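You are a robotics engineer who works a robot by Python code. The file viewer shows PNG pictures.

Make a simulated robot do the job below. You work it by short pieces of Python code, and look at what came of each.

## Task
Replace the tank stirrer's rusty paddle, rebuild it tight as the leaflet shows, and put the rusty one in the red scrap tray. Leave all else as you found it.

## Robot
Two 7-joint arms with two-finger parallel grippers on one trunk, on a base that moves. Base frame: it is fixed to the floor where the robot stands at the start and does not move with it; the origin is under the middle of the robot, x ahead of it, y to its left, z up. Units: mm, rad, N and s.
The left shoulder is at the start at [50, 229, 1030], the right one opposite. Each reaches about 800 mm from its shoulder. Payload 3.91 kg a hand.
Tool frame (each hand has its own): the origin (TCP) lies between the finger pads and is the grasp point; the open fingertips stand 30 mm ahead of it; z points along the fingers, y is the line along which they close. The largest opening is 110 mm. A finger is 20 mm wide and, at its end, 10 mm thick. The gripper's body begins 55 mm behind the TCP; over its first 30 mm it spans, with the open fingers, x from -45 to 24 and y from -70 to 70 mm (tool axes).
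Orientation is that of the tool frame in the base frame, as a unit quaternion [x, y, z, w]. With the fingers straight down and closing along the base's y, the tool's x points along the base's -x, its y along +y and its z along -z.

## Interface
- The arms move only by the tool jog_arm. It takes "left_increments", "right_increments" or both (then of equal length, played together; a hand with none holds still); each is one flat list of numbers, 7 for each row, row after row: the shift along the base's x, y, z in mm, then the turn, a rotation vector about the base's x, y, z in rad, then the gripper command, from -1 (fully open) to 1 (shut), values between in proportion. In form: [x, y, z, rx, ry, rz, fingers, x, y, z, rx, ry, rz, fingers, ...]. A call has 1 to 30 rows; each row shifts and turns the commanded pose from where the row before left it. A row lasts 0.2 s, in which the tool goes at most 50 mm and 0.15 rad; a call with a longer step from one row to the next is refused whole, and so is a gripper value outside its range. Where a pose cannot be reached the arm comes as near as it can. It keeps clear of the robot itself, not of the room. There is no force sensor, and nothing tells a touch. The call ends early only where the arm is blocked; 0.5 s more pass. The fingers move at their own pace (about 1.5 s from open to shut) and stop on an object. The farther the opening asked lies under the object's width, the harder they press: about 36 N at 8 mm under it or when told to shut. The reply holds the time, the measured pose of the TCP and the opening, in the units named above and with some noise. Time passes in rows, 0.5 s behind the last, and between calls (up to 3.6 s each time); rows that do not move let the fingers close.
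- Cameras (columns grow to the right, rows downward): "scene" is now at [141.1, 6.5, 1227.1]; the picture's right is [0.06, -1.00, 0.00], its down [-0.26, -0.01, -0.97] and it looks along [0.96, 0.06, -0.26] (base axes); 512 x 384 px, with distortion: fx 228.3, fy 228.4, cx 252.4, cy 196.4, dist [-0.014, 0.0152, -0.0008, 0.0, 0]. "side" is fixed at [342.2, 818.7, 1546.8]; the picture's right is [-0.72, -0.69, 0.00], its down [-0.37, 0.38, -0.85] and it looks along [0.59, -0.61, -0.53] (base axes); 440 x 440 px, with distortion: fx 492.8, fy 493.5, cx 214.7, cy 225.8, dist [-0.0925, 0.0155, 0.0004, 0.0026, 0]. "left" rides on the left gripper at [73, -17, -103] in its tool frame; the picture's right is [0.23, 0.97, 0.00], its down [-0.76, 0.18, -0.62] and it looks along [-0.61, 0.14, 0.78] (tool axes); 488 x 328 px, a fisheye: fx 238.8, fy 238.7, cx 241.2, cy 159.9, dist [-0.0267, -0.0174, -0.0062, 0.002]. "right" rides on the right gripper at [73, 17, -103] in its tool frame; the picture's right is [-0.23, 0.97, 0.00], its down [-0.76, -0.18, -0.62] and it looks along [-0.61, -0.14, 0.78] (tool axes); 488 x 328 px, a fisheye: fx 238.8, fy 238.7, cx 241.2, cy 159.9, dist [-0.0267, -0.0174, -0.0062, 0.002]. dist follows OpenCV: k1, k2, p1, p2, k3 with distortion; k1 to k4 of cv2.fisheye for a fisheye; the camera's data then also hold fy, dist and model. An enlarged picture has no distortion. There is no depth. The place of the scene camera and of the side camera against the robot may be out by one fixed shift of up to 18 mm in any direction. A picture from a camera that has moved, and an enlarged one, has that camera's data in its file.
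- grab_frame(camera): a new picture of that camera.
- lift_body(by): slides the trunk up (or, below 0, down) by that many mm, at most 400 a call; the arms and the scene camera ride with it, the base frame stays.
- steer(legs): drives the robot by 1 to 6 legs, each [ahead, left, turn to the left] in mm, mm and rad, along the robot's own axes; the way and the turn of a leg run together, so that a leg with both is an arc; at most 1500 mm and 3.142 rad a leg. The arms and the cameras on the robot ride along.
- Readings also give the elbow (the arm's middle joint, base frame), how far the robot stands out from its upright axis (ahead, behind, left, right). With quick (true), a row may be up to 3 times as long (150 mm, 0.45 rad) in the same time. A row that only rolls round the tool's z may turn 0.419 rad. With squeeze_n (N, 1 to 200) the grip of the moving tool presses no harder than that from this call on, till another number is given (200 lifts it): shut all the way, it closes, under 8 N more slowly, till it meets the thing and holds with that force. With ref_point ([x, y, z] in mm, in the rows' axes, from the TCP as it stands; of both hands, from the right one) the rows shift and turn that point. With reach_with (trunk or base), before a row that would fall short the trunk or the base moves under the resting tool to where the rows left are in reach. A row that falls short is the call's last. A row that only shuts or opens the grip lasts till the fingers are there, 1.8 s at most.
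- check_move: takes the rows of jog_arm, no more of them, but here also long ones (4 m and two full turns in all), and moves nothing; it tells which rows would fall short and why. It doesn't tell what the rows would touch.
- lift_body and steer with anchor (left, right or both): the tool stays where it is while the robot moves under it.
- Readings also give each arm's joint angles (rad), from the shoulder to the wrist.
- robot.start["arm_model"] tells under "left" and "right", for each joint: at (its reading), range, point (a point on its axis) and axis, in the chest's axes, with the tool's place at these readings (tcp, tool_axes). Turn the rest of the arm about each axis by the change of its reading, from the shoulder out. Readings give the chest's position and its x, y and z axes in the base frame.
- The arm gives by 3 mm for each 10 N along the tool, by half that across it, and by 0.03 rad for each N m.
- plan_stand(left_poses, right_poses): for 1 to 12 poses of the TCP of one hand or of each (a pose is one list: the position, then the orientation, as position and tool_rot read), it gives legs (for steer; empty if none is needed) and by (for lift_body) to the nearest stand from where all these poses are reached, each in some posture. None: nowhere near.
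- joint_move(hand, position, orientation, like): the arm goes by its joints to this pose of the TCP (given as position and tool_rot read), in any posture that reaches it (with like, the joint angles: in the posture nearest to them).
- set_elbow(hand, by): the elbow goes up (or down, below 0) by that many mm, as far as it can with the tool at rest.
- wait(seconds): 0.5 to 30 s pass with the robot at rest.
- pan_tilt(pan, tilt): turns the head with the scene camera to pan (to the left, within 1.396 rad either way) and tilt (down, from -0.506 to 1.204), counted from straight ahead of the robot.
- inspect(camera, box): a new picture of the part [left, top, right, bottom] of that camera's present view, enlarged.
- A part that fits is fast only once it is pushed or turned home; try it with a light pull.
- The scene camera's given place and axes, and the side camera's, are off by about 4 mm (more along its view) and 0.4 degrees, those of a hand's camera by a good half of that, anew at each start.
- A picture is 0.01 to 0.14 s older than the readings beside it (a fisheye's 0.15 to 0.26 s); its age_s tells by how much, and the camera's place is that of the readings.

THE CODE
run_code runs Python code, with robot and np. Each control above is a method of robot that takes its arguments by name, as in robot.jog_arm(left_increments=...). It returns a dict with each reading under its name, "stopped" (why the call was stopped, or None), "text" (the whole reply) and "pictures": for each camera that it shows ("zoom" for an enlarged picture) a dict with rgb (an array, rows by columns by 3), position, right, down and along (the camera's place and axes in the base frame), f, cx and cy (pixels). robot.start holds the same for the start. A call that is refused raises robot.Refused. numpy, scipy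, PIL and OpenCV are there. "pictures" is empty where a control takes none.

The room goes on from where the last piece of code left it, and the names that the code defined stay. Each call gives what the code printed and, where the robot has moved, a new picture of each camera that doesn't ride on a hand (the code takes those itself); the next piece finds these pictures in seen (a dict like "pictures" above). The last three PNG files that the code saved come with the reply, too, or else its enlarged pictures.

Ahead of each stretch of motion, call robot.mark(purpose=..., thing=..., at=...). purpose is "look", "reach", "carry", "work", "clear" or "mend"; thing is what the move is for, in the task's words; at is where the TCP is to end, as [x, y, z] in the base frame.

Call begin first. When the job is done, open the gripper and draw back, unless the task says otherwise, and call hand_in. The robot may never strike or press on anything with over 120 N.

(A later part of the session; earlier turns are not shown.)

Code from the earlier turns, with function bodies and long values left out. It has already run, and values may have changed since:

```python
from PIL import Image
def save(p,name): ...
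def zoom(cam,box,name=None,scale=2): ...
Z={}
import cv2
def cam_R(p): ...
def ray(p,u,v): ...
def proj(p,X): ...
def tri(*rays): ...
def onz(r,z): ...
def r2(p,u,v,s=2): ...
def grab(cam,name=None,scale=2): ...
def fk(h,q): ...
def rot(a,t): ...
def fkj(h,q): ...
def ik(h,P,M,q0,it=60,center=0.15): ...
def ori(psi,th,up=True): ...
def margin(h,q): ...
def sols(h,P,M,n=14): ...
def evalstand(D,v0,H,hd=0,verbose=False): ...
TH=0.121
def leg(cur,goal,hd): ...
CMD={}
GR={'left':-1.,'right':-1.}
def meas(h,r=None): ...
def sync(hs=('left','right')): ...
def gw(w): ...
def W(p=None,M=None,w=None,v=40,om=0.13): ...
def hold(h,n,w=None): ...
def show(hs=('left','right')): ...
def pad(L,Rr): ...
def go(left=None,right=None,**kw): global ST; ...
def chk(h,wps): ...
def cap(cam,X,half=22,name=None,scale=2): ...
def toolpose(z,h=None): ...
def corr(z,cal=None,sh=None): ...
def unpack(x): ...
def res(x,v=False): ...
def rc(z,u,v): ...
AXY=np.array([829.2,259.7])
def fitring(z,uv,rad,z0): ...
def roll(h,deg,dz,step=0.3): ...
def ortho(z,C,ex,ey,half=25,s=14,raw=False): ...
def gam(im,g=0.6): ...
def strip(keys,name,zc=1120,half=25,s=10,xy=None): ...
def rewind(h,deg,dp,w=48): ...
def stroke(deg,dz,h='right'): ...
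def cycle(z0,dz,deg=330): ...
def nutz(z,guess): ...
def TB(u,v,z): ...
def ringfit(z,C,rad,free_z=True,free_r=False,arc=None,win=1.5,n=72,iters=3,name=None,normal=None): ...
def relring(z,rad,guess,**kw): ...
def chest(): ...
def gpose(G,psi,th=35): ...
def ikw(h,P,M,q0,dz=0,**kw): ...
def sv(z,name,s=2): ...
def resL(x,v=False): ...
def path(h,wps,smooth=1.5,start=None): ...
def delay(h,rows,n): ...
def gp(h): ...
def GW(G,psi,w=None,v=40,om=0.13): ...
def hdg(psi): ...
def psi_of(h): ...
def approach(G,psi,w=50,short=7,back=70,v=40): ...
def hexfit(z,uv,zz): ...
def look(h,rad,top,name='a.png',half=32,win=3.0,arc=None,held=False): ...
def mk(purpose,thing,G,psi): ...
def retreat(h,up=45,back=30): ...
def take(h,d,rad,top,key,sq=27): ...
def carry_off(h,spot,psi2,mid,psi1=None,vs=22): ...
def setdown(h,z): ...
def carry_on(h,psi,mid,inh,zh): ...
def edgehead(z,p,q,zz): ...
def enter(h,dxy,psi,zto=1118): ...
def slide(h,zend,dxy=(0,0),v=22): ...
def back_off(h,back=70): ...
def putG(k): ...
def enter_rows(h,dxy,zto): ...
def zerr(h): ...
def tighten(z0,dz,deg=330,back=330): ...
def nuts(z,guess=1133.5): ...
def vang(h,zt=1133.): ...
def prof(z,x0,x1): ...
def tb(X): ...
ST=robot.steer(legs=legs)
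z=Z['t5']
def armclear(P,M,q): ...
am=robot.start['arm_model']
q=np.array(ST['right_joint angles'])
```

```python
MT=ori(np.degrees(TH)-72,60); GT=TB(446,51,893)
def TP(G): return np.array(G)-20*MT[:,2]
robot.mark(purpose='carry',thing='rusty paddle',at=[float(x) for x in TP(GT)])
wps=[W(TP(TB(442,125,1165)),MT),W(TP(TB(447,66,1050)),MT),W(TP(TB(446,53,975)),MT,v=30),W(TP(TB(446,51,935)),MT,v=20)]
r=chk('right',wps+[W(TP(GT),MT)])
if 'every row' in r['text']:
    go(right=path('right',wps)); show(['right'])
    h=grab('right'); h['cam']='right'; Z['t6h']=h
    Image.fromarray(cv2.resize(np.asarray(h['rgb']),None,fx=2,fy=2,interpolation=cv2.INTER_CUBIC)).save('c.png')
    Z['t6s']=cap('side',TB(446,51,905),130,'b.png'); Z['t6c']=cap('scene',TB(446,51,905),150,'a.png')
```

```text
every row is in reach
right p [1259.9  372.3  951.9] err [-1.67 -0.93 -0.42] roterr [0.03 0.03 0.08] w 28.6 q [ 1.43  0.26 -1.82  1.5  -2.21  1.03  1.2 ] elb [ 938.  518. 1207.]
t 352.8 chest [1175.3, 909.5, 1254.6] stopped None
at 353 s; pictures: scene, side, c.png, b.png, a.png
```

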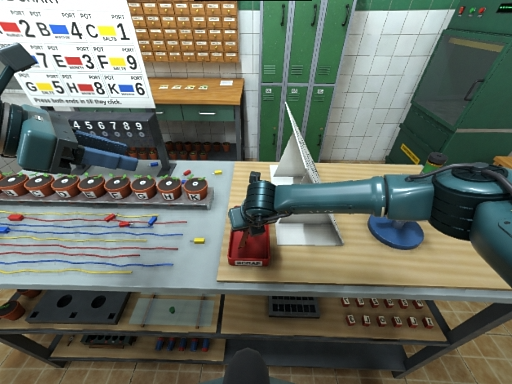

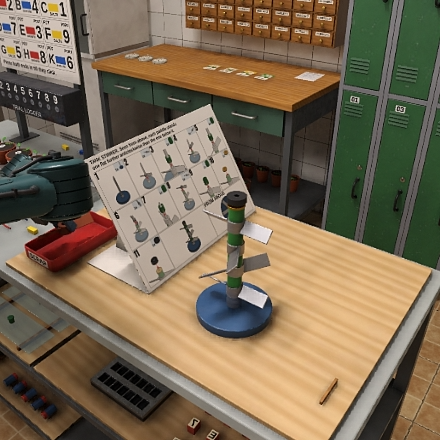

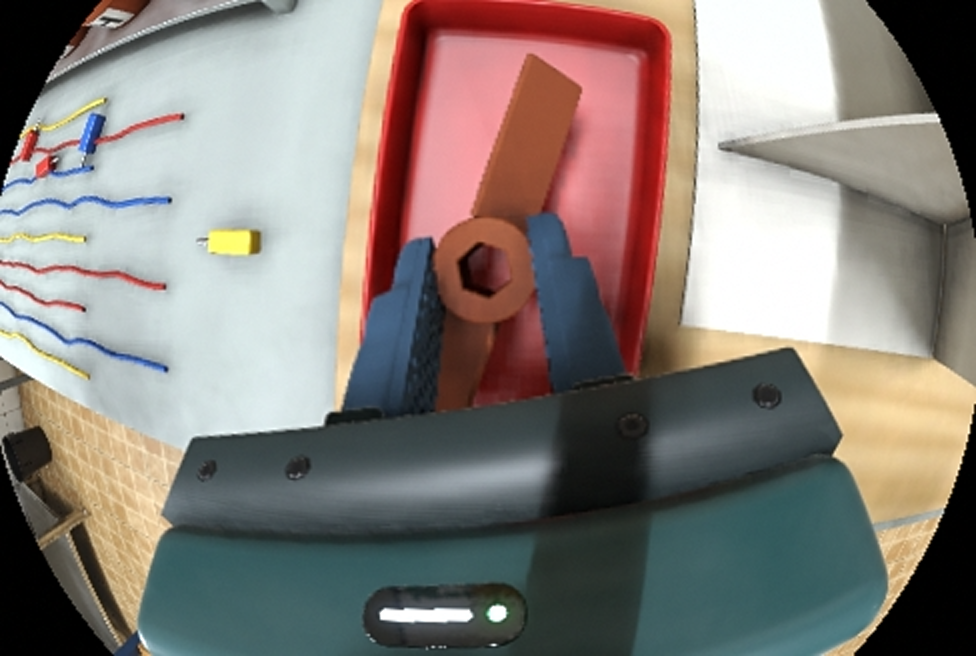

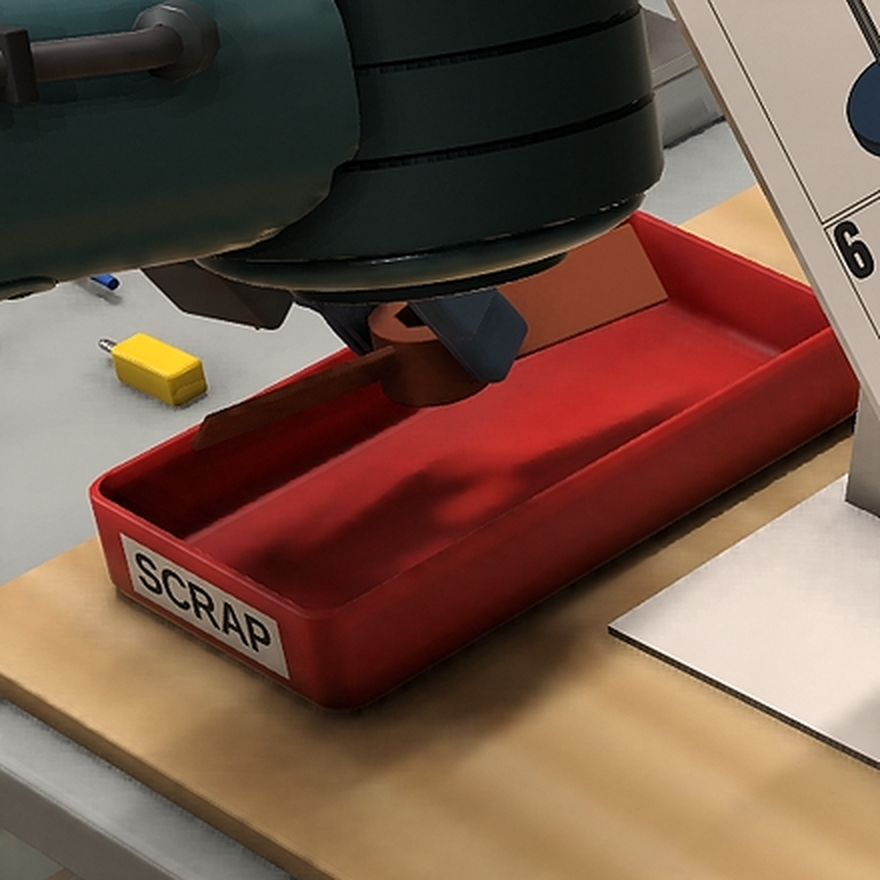

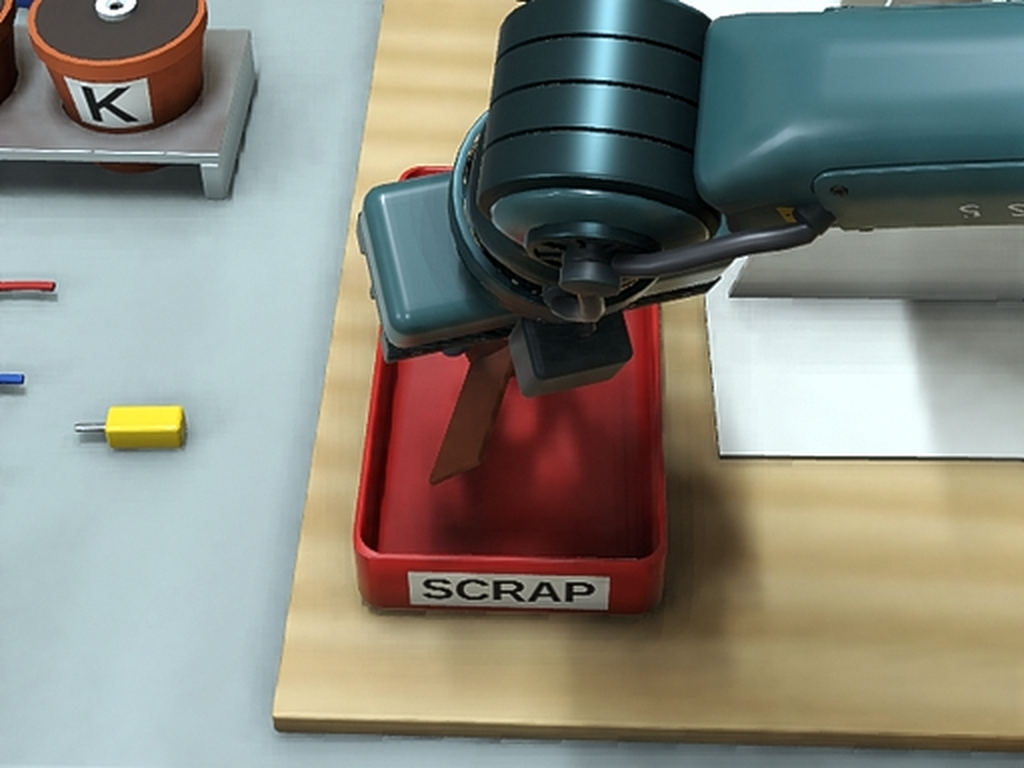

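```python
X,e=tri(rc(Z['t6s'],191,450),rc(Z['t6c'],432,485)); print('blade low corner',X,e,tb(X))
X,e=tri(rc(Z['t1'],447,497),rc(Z['t5'],232,241)); print('floor corner',X,e,tb(X))
X,e=tri(rc(Z['t6s'],609,631),rc(Z['t6c'],720,456)); print('foot corner',X,e,tb(X))
X,e=tri(rc(Z['t1'],27,696),rc(Z['t6c'],274,717)); print('board corner',X,e,tb(X))
X,e=tri(rc(Z['t6s'],121,534),rc(Z['t6c'],408,572)); print('label top',X,e,tb(X))
X,e=tri(rc(Z['t6s'],287,680),rc(Z['t6c'],609,610)); print('label bottom',X,e,tb(X))
```

```text
blade low corner [1285.79  431.59  913.5 ] [1.4, 1.4] [474.  115.5 913.5]
floor corner [1325.78  262.61  872.37] [0.1, 0.1] [493.3 -57.  872.4]
foot corner [1184.08  368.78  867.87] [1.3, 1.3] [365.5  65.4 867.9]
board corner [1330.37  499.42  864.27] [1.7, 1.7] [526.4 177.5 864.3]
label top [1290.63  455.03  894.03] [1.6, 1.6] [481.6 138.2 894. ]
label bottom [1219.51  448.25  875.78] [1.7, 1.7] [410.2 140.1 875.8]
at 353 s; pictures: none, as the robot has not moved
```

```python
GT=TB(445,49,892.5)
go(right=path('right',[W(TP(GT+[0,0,10]),MT,v=14),W(TP(GT),MT,v=5)],smooth=1)); show(['right'])
Z['t7s']=cap('side',TB(446,51,905),130,'b.png'); Z['t7c']=cap('scene',TB(446,51,905),150,'a.png')
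Z['t7h']=cap('right',GT,70,'c.png')
```

```text
right p [1259.4  370.5  911.6] err [-1.42 -0.62  1.78] roterr [-0.08  0.07 -0.  ] w 28.6 q [ 1.35  0.23 -1.85  1.42 -2.27  0.97  1.21] elb [ 946.  525. 1184.]
t 354.1 chest [1175.1, 909.8, 1254.6] stopped None
at 354 s; pictures: scene, side, b.png, a.png, c.png
```

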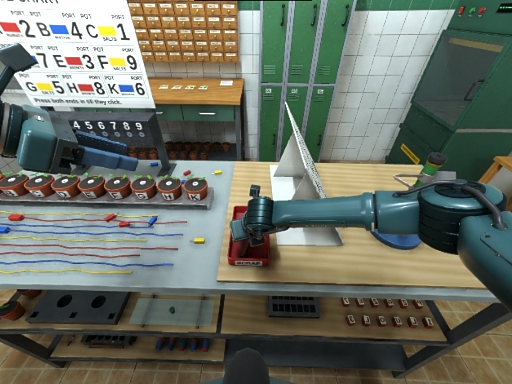

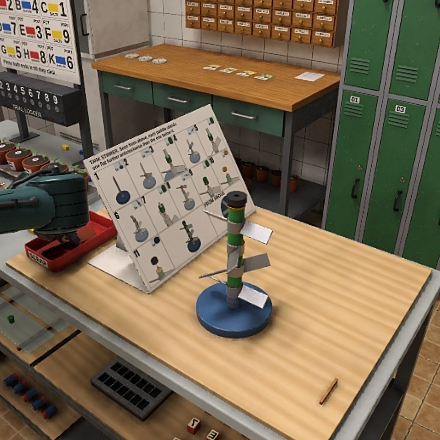

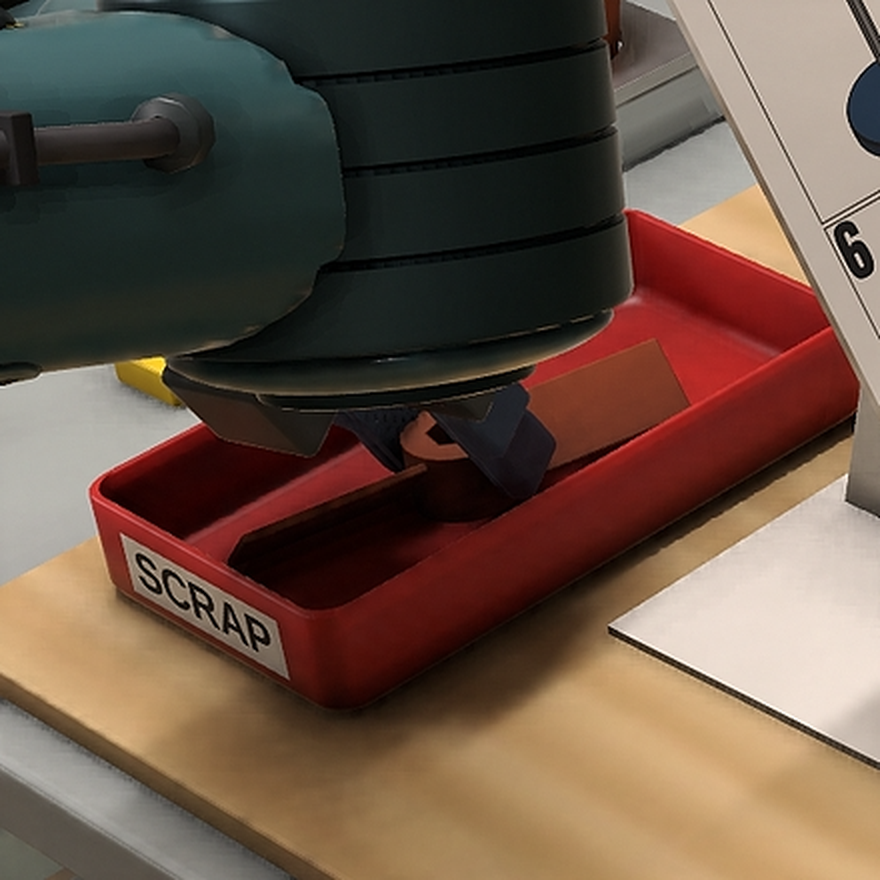

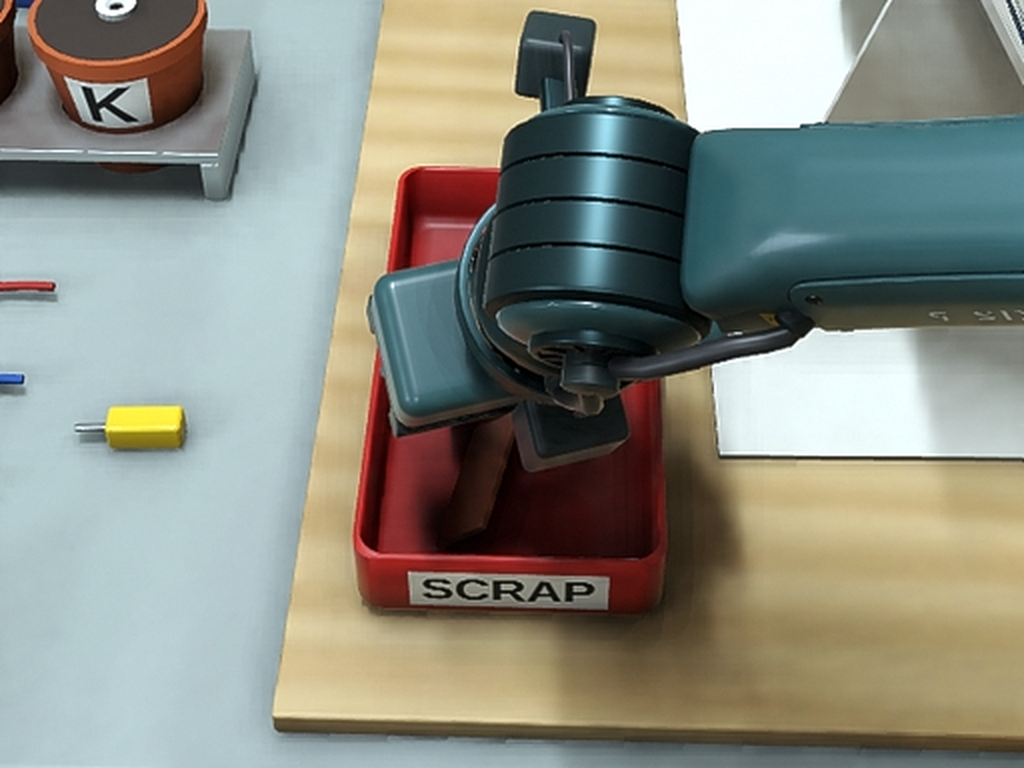

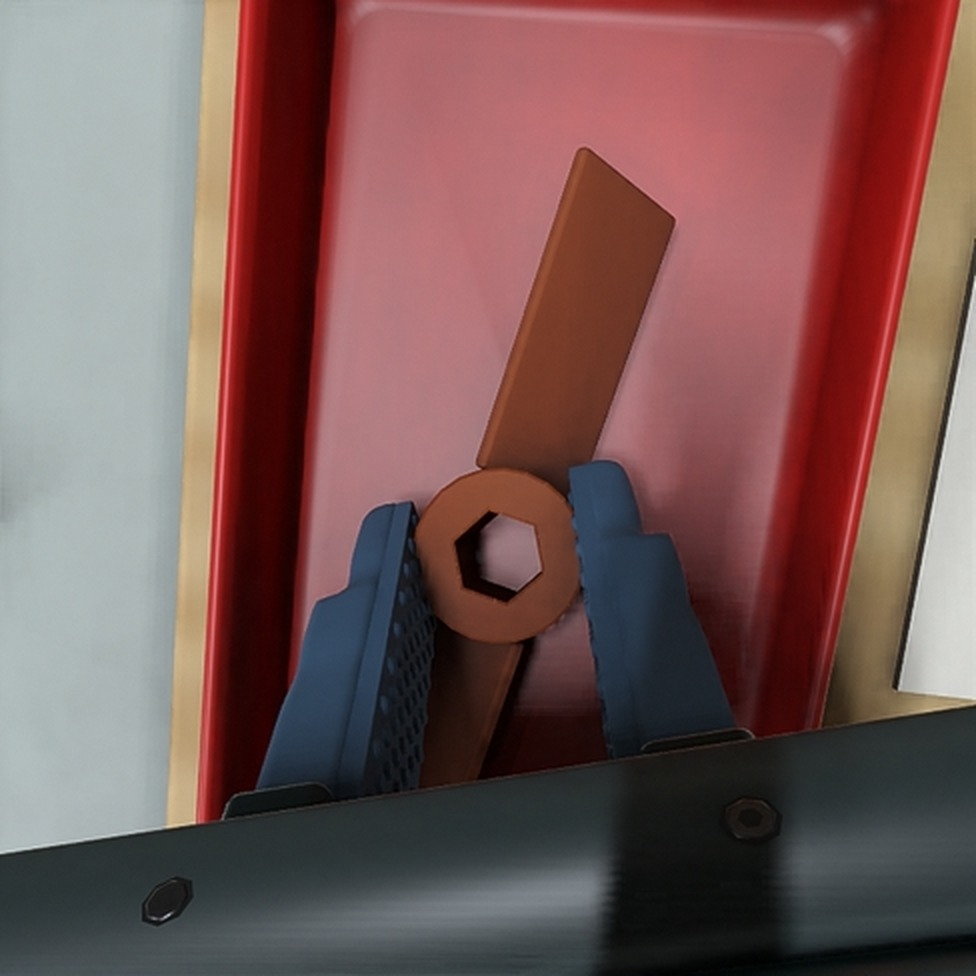

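```python
p=CMD['right'][0].copy(); PE=TP(TB(420,225,1130))
robot.mark(purpose='clear',thing='rusty paddle',at=[float(x) for x in PE])
wps=[W(p-55*MT[:,2],MT,44,v=20),W(p-130*MT[:,2],MT,110,v=40),W(PE,MT,110)]
r=chk('right',wps)
if 'every row' in r['text']:
    a=hold('right',1,44); GR['right']=gw(44)
    go(right=np.vstack([a,path('right',wps)])); show()
    cap('scene',TB(446,51,890),150,'a.png'); cap('side',[*AXY,1000],175,'b.png')
    s=cap('side',[*AXY,1125],34); strip(['n4',s],'c.png',zc=1125,half=22)
```

```text
every row is in reach
left p [1462.7  497.8 1218.3] err [-1.6 -1.   0.4] roterr [-0.09  0.07 -0.11] w 50.1 q [ 1.96  1.4  -1.74  2.13 -1.22  0.77 -0.22] elb [1718.  869. 1277.]
right p [1213.7  543.4 1146.7] err [-1.05  0.58 -0.62] roterr [ 0.05 -0.15  0.07] w 109.9 q [ 1.79  0.42 -1.55  2.25 -1.87  1.52  1.57] elb [ 891.  529. 1318.]
t 358.0 chest [1175.3, 909.6, 1254.9] stopped None
at 358 s; pictures: scene, side, a.png, b.png, c.png
```

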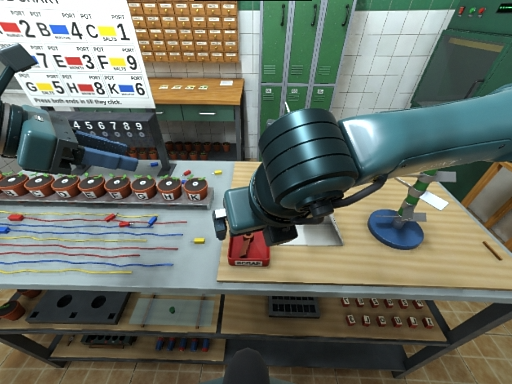

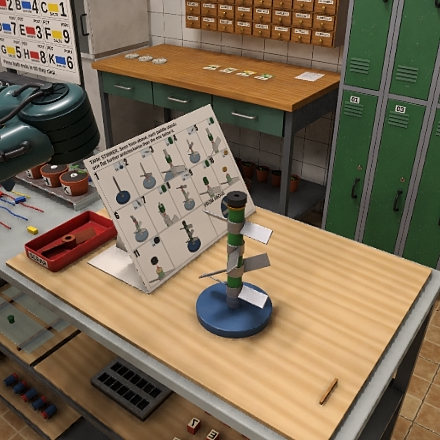

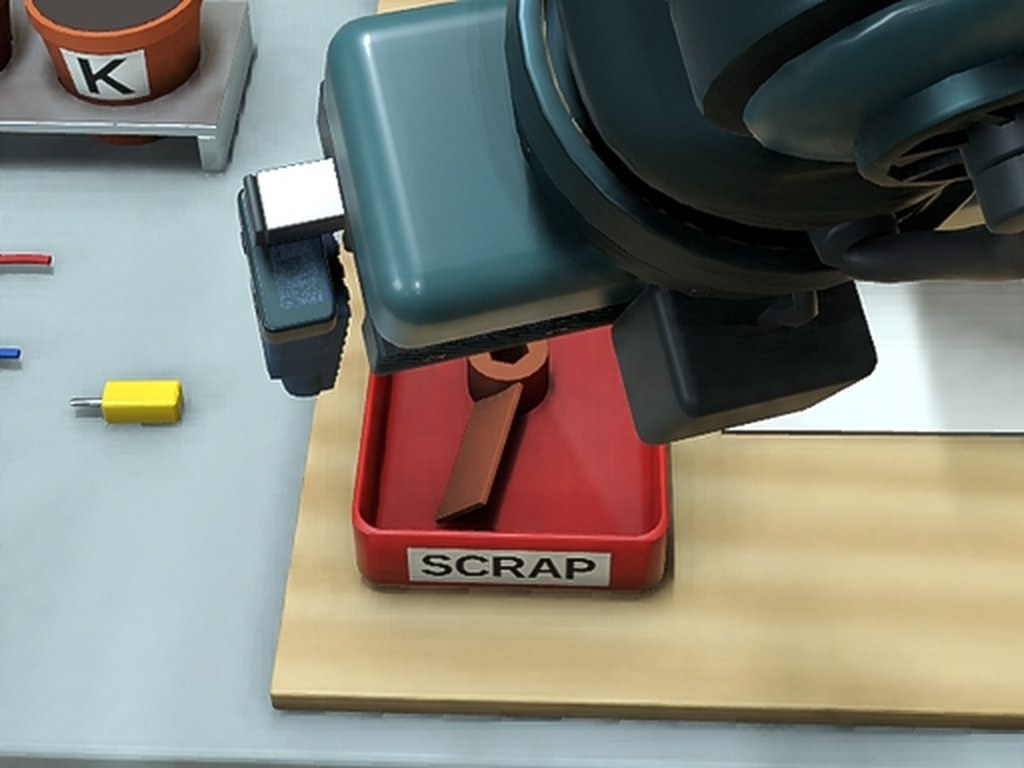

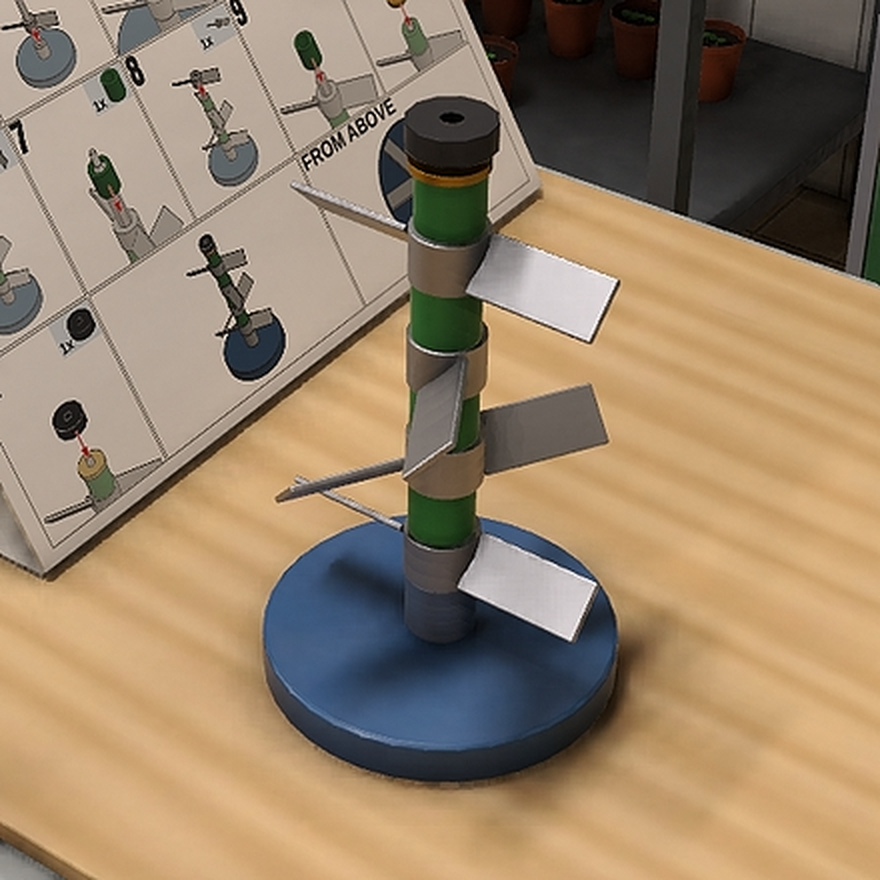

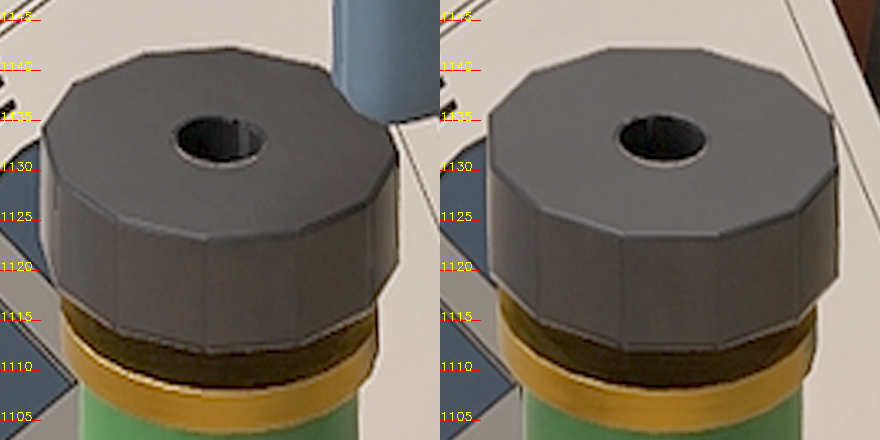

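```python
A=np.asarray(robot.start['pictures']['side']['rgb']); B=np.asarray(grab('side')['rgb'])
Image.fromarray(cv2.resize(np.hstack([A,B]),None,fx=2,fy=2,interpolation=cv2.INTER_CUBIC)).save('a.png')
cap('side',TB(446,51,890),130,'b.png');
```

```text
at 358 s; pictures: a.png, b.png
```

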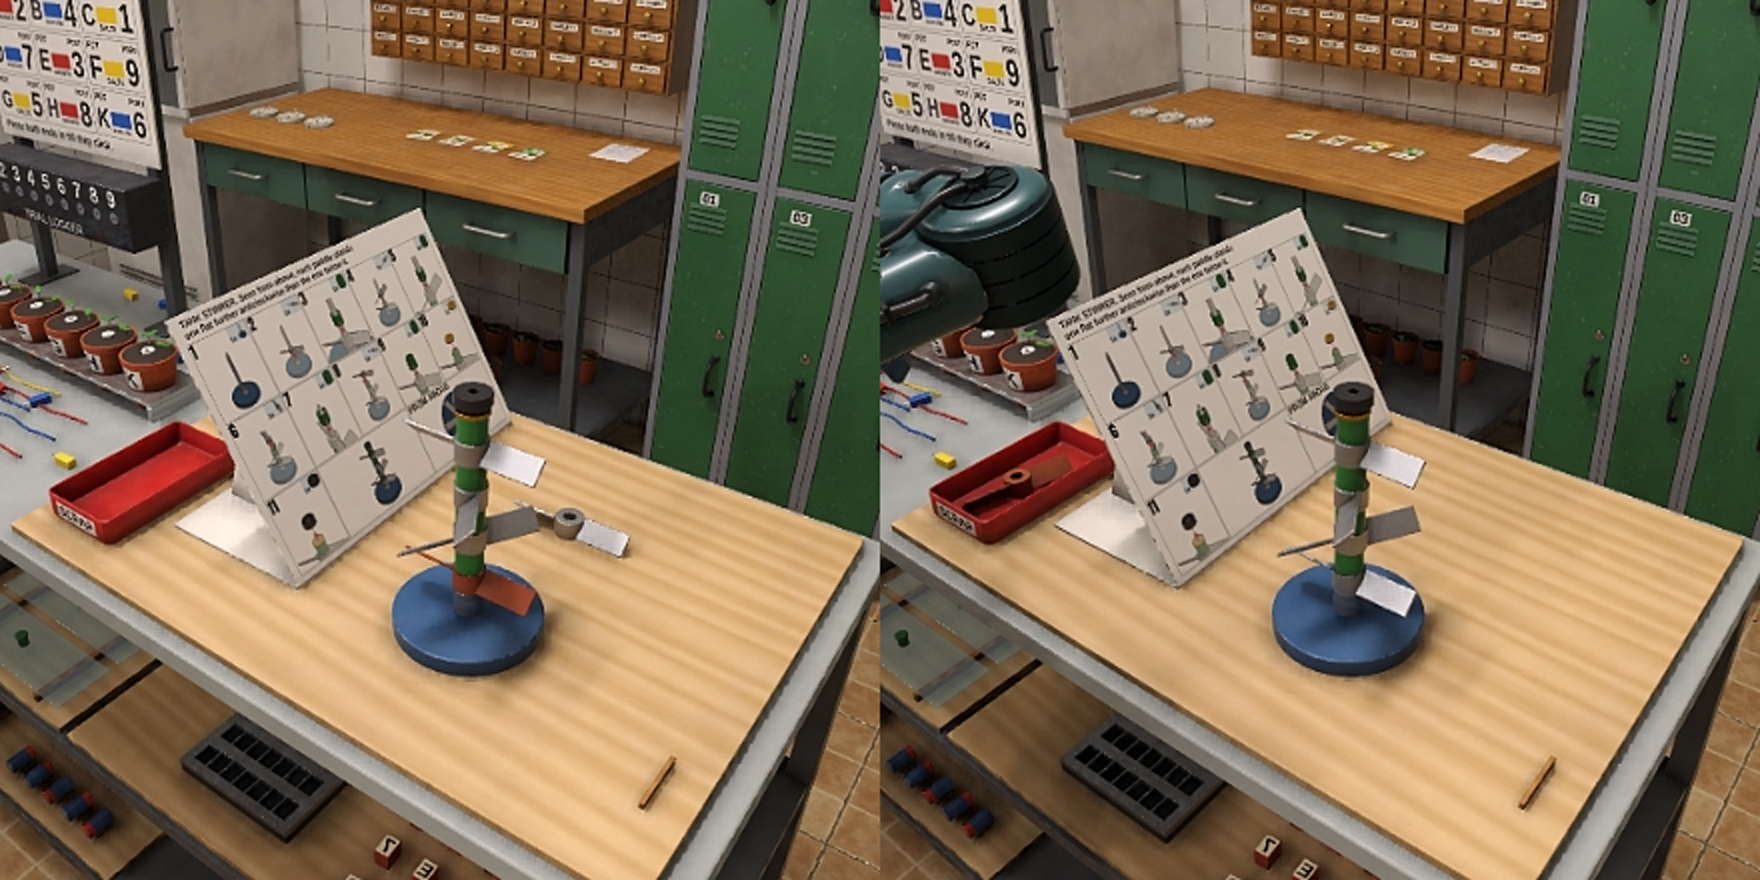

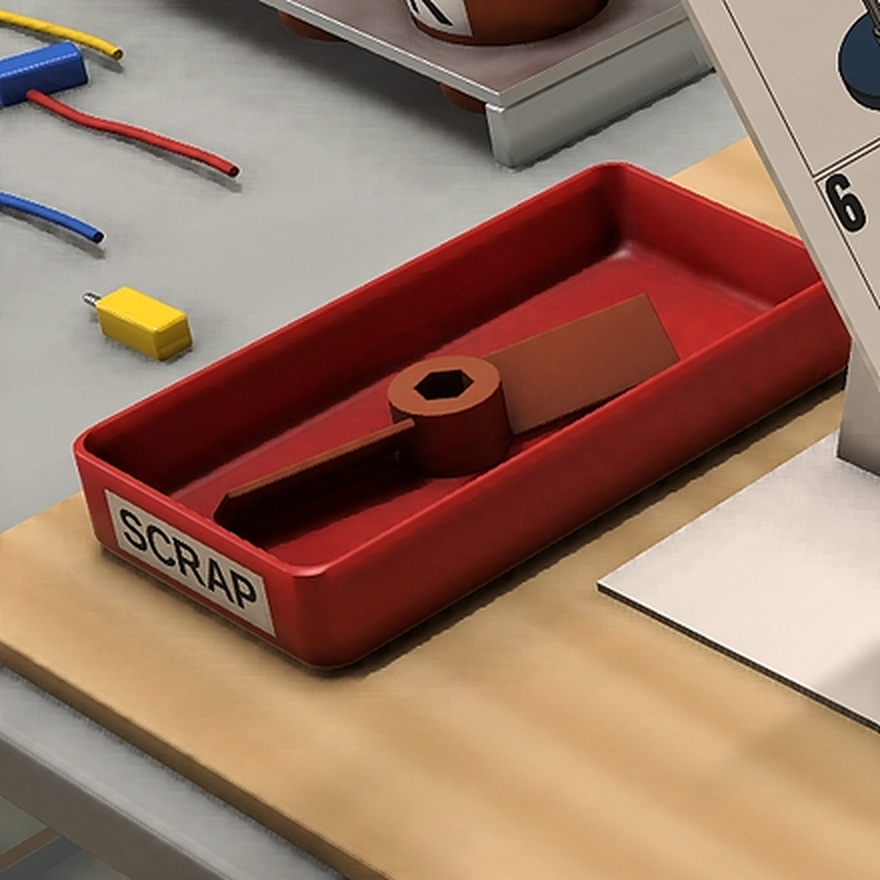

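Request:
hand_in()

```text
Handed in.
```

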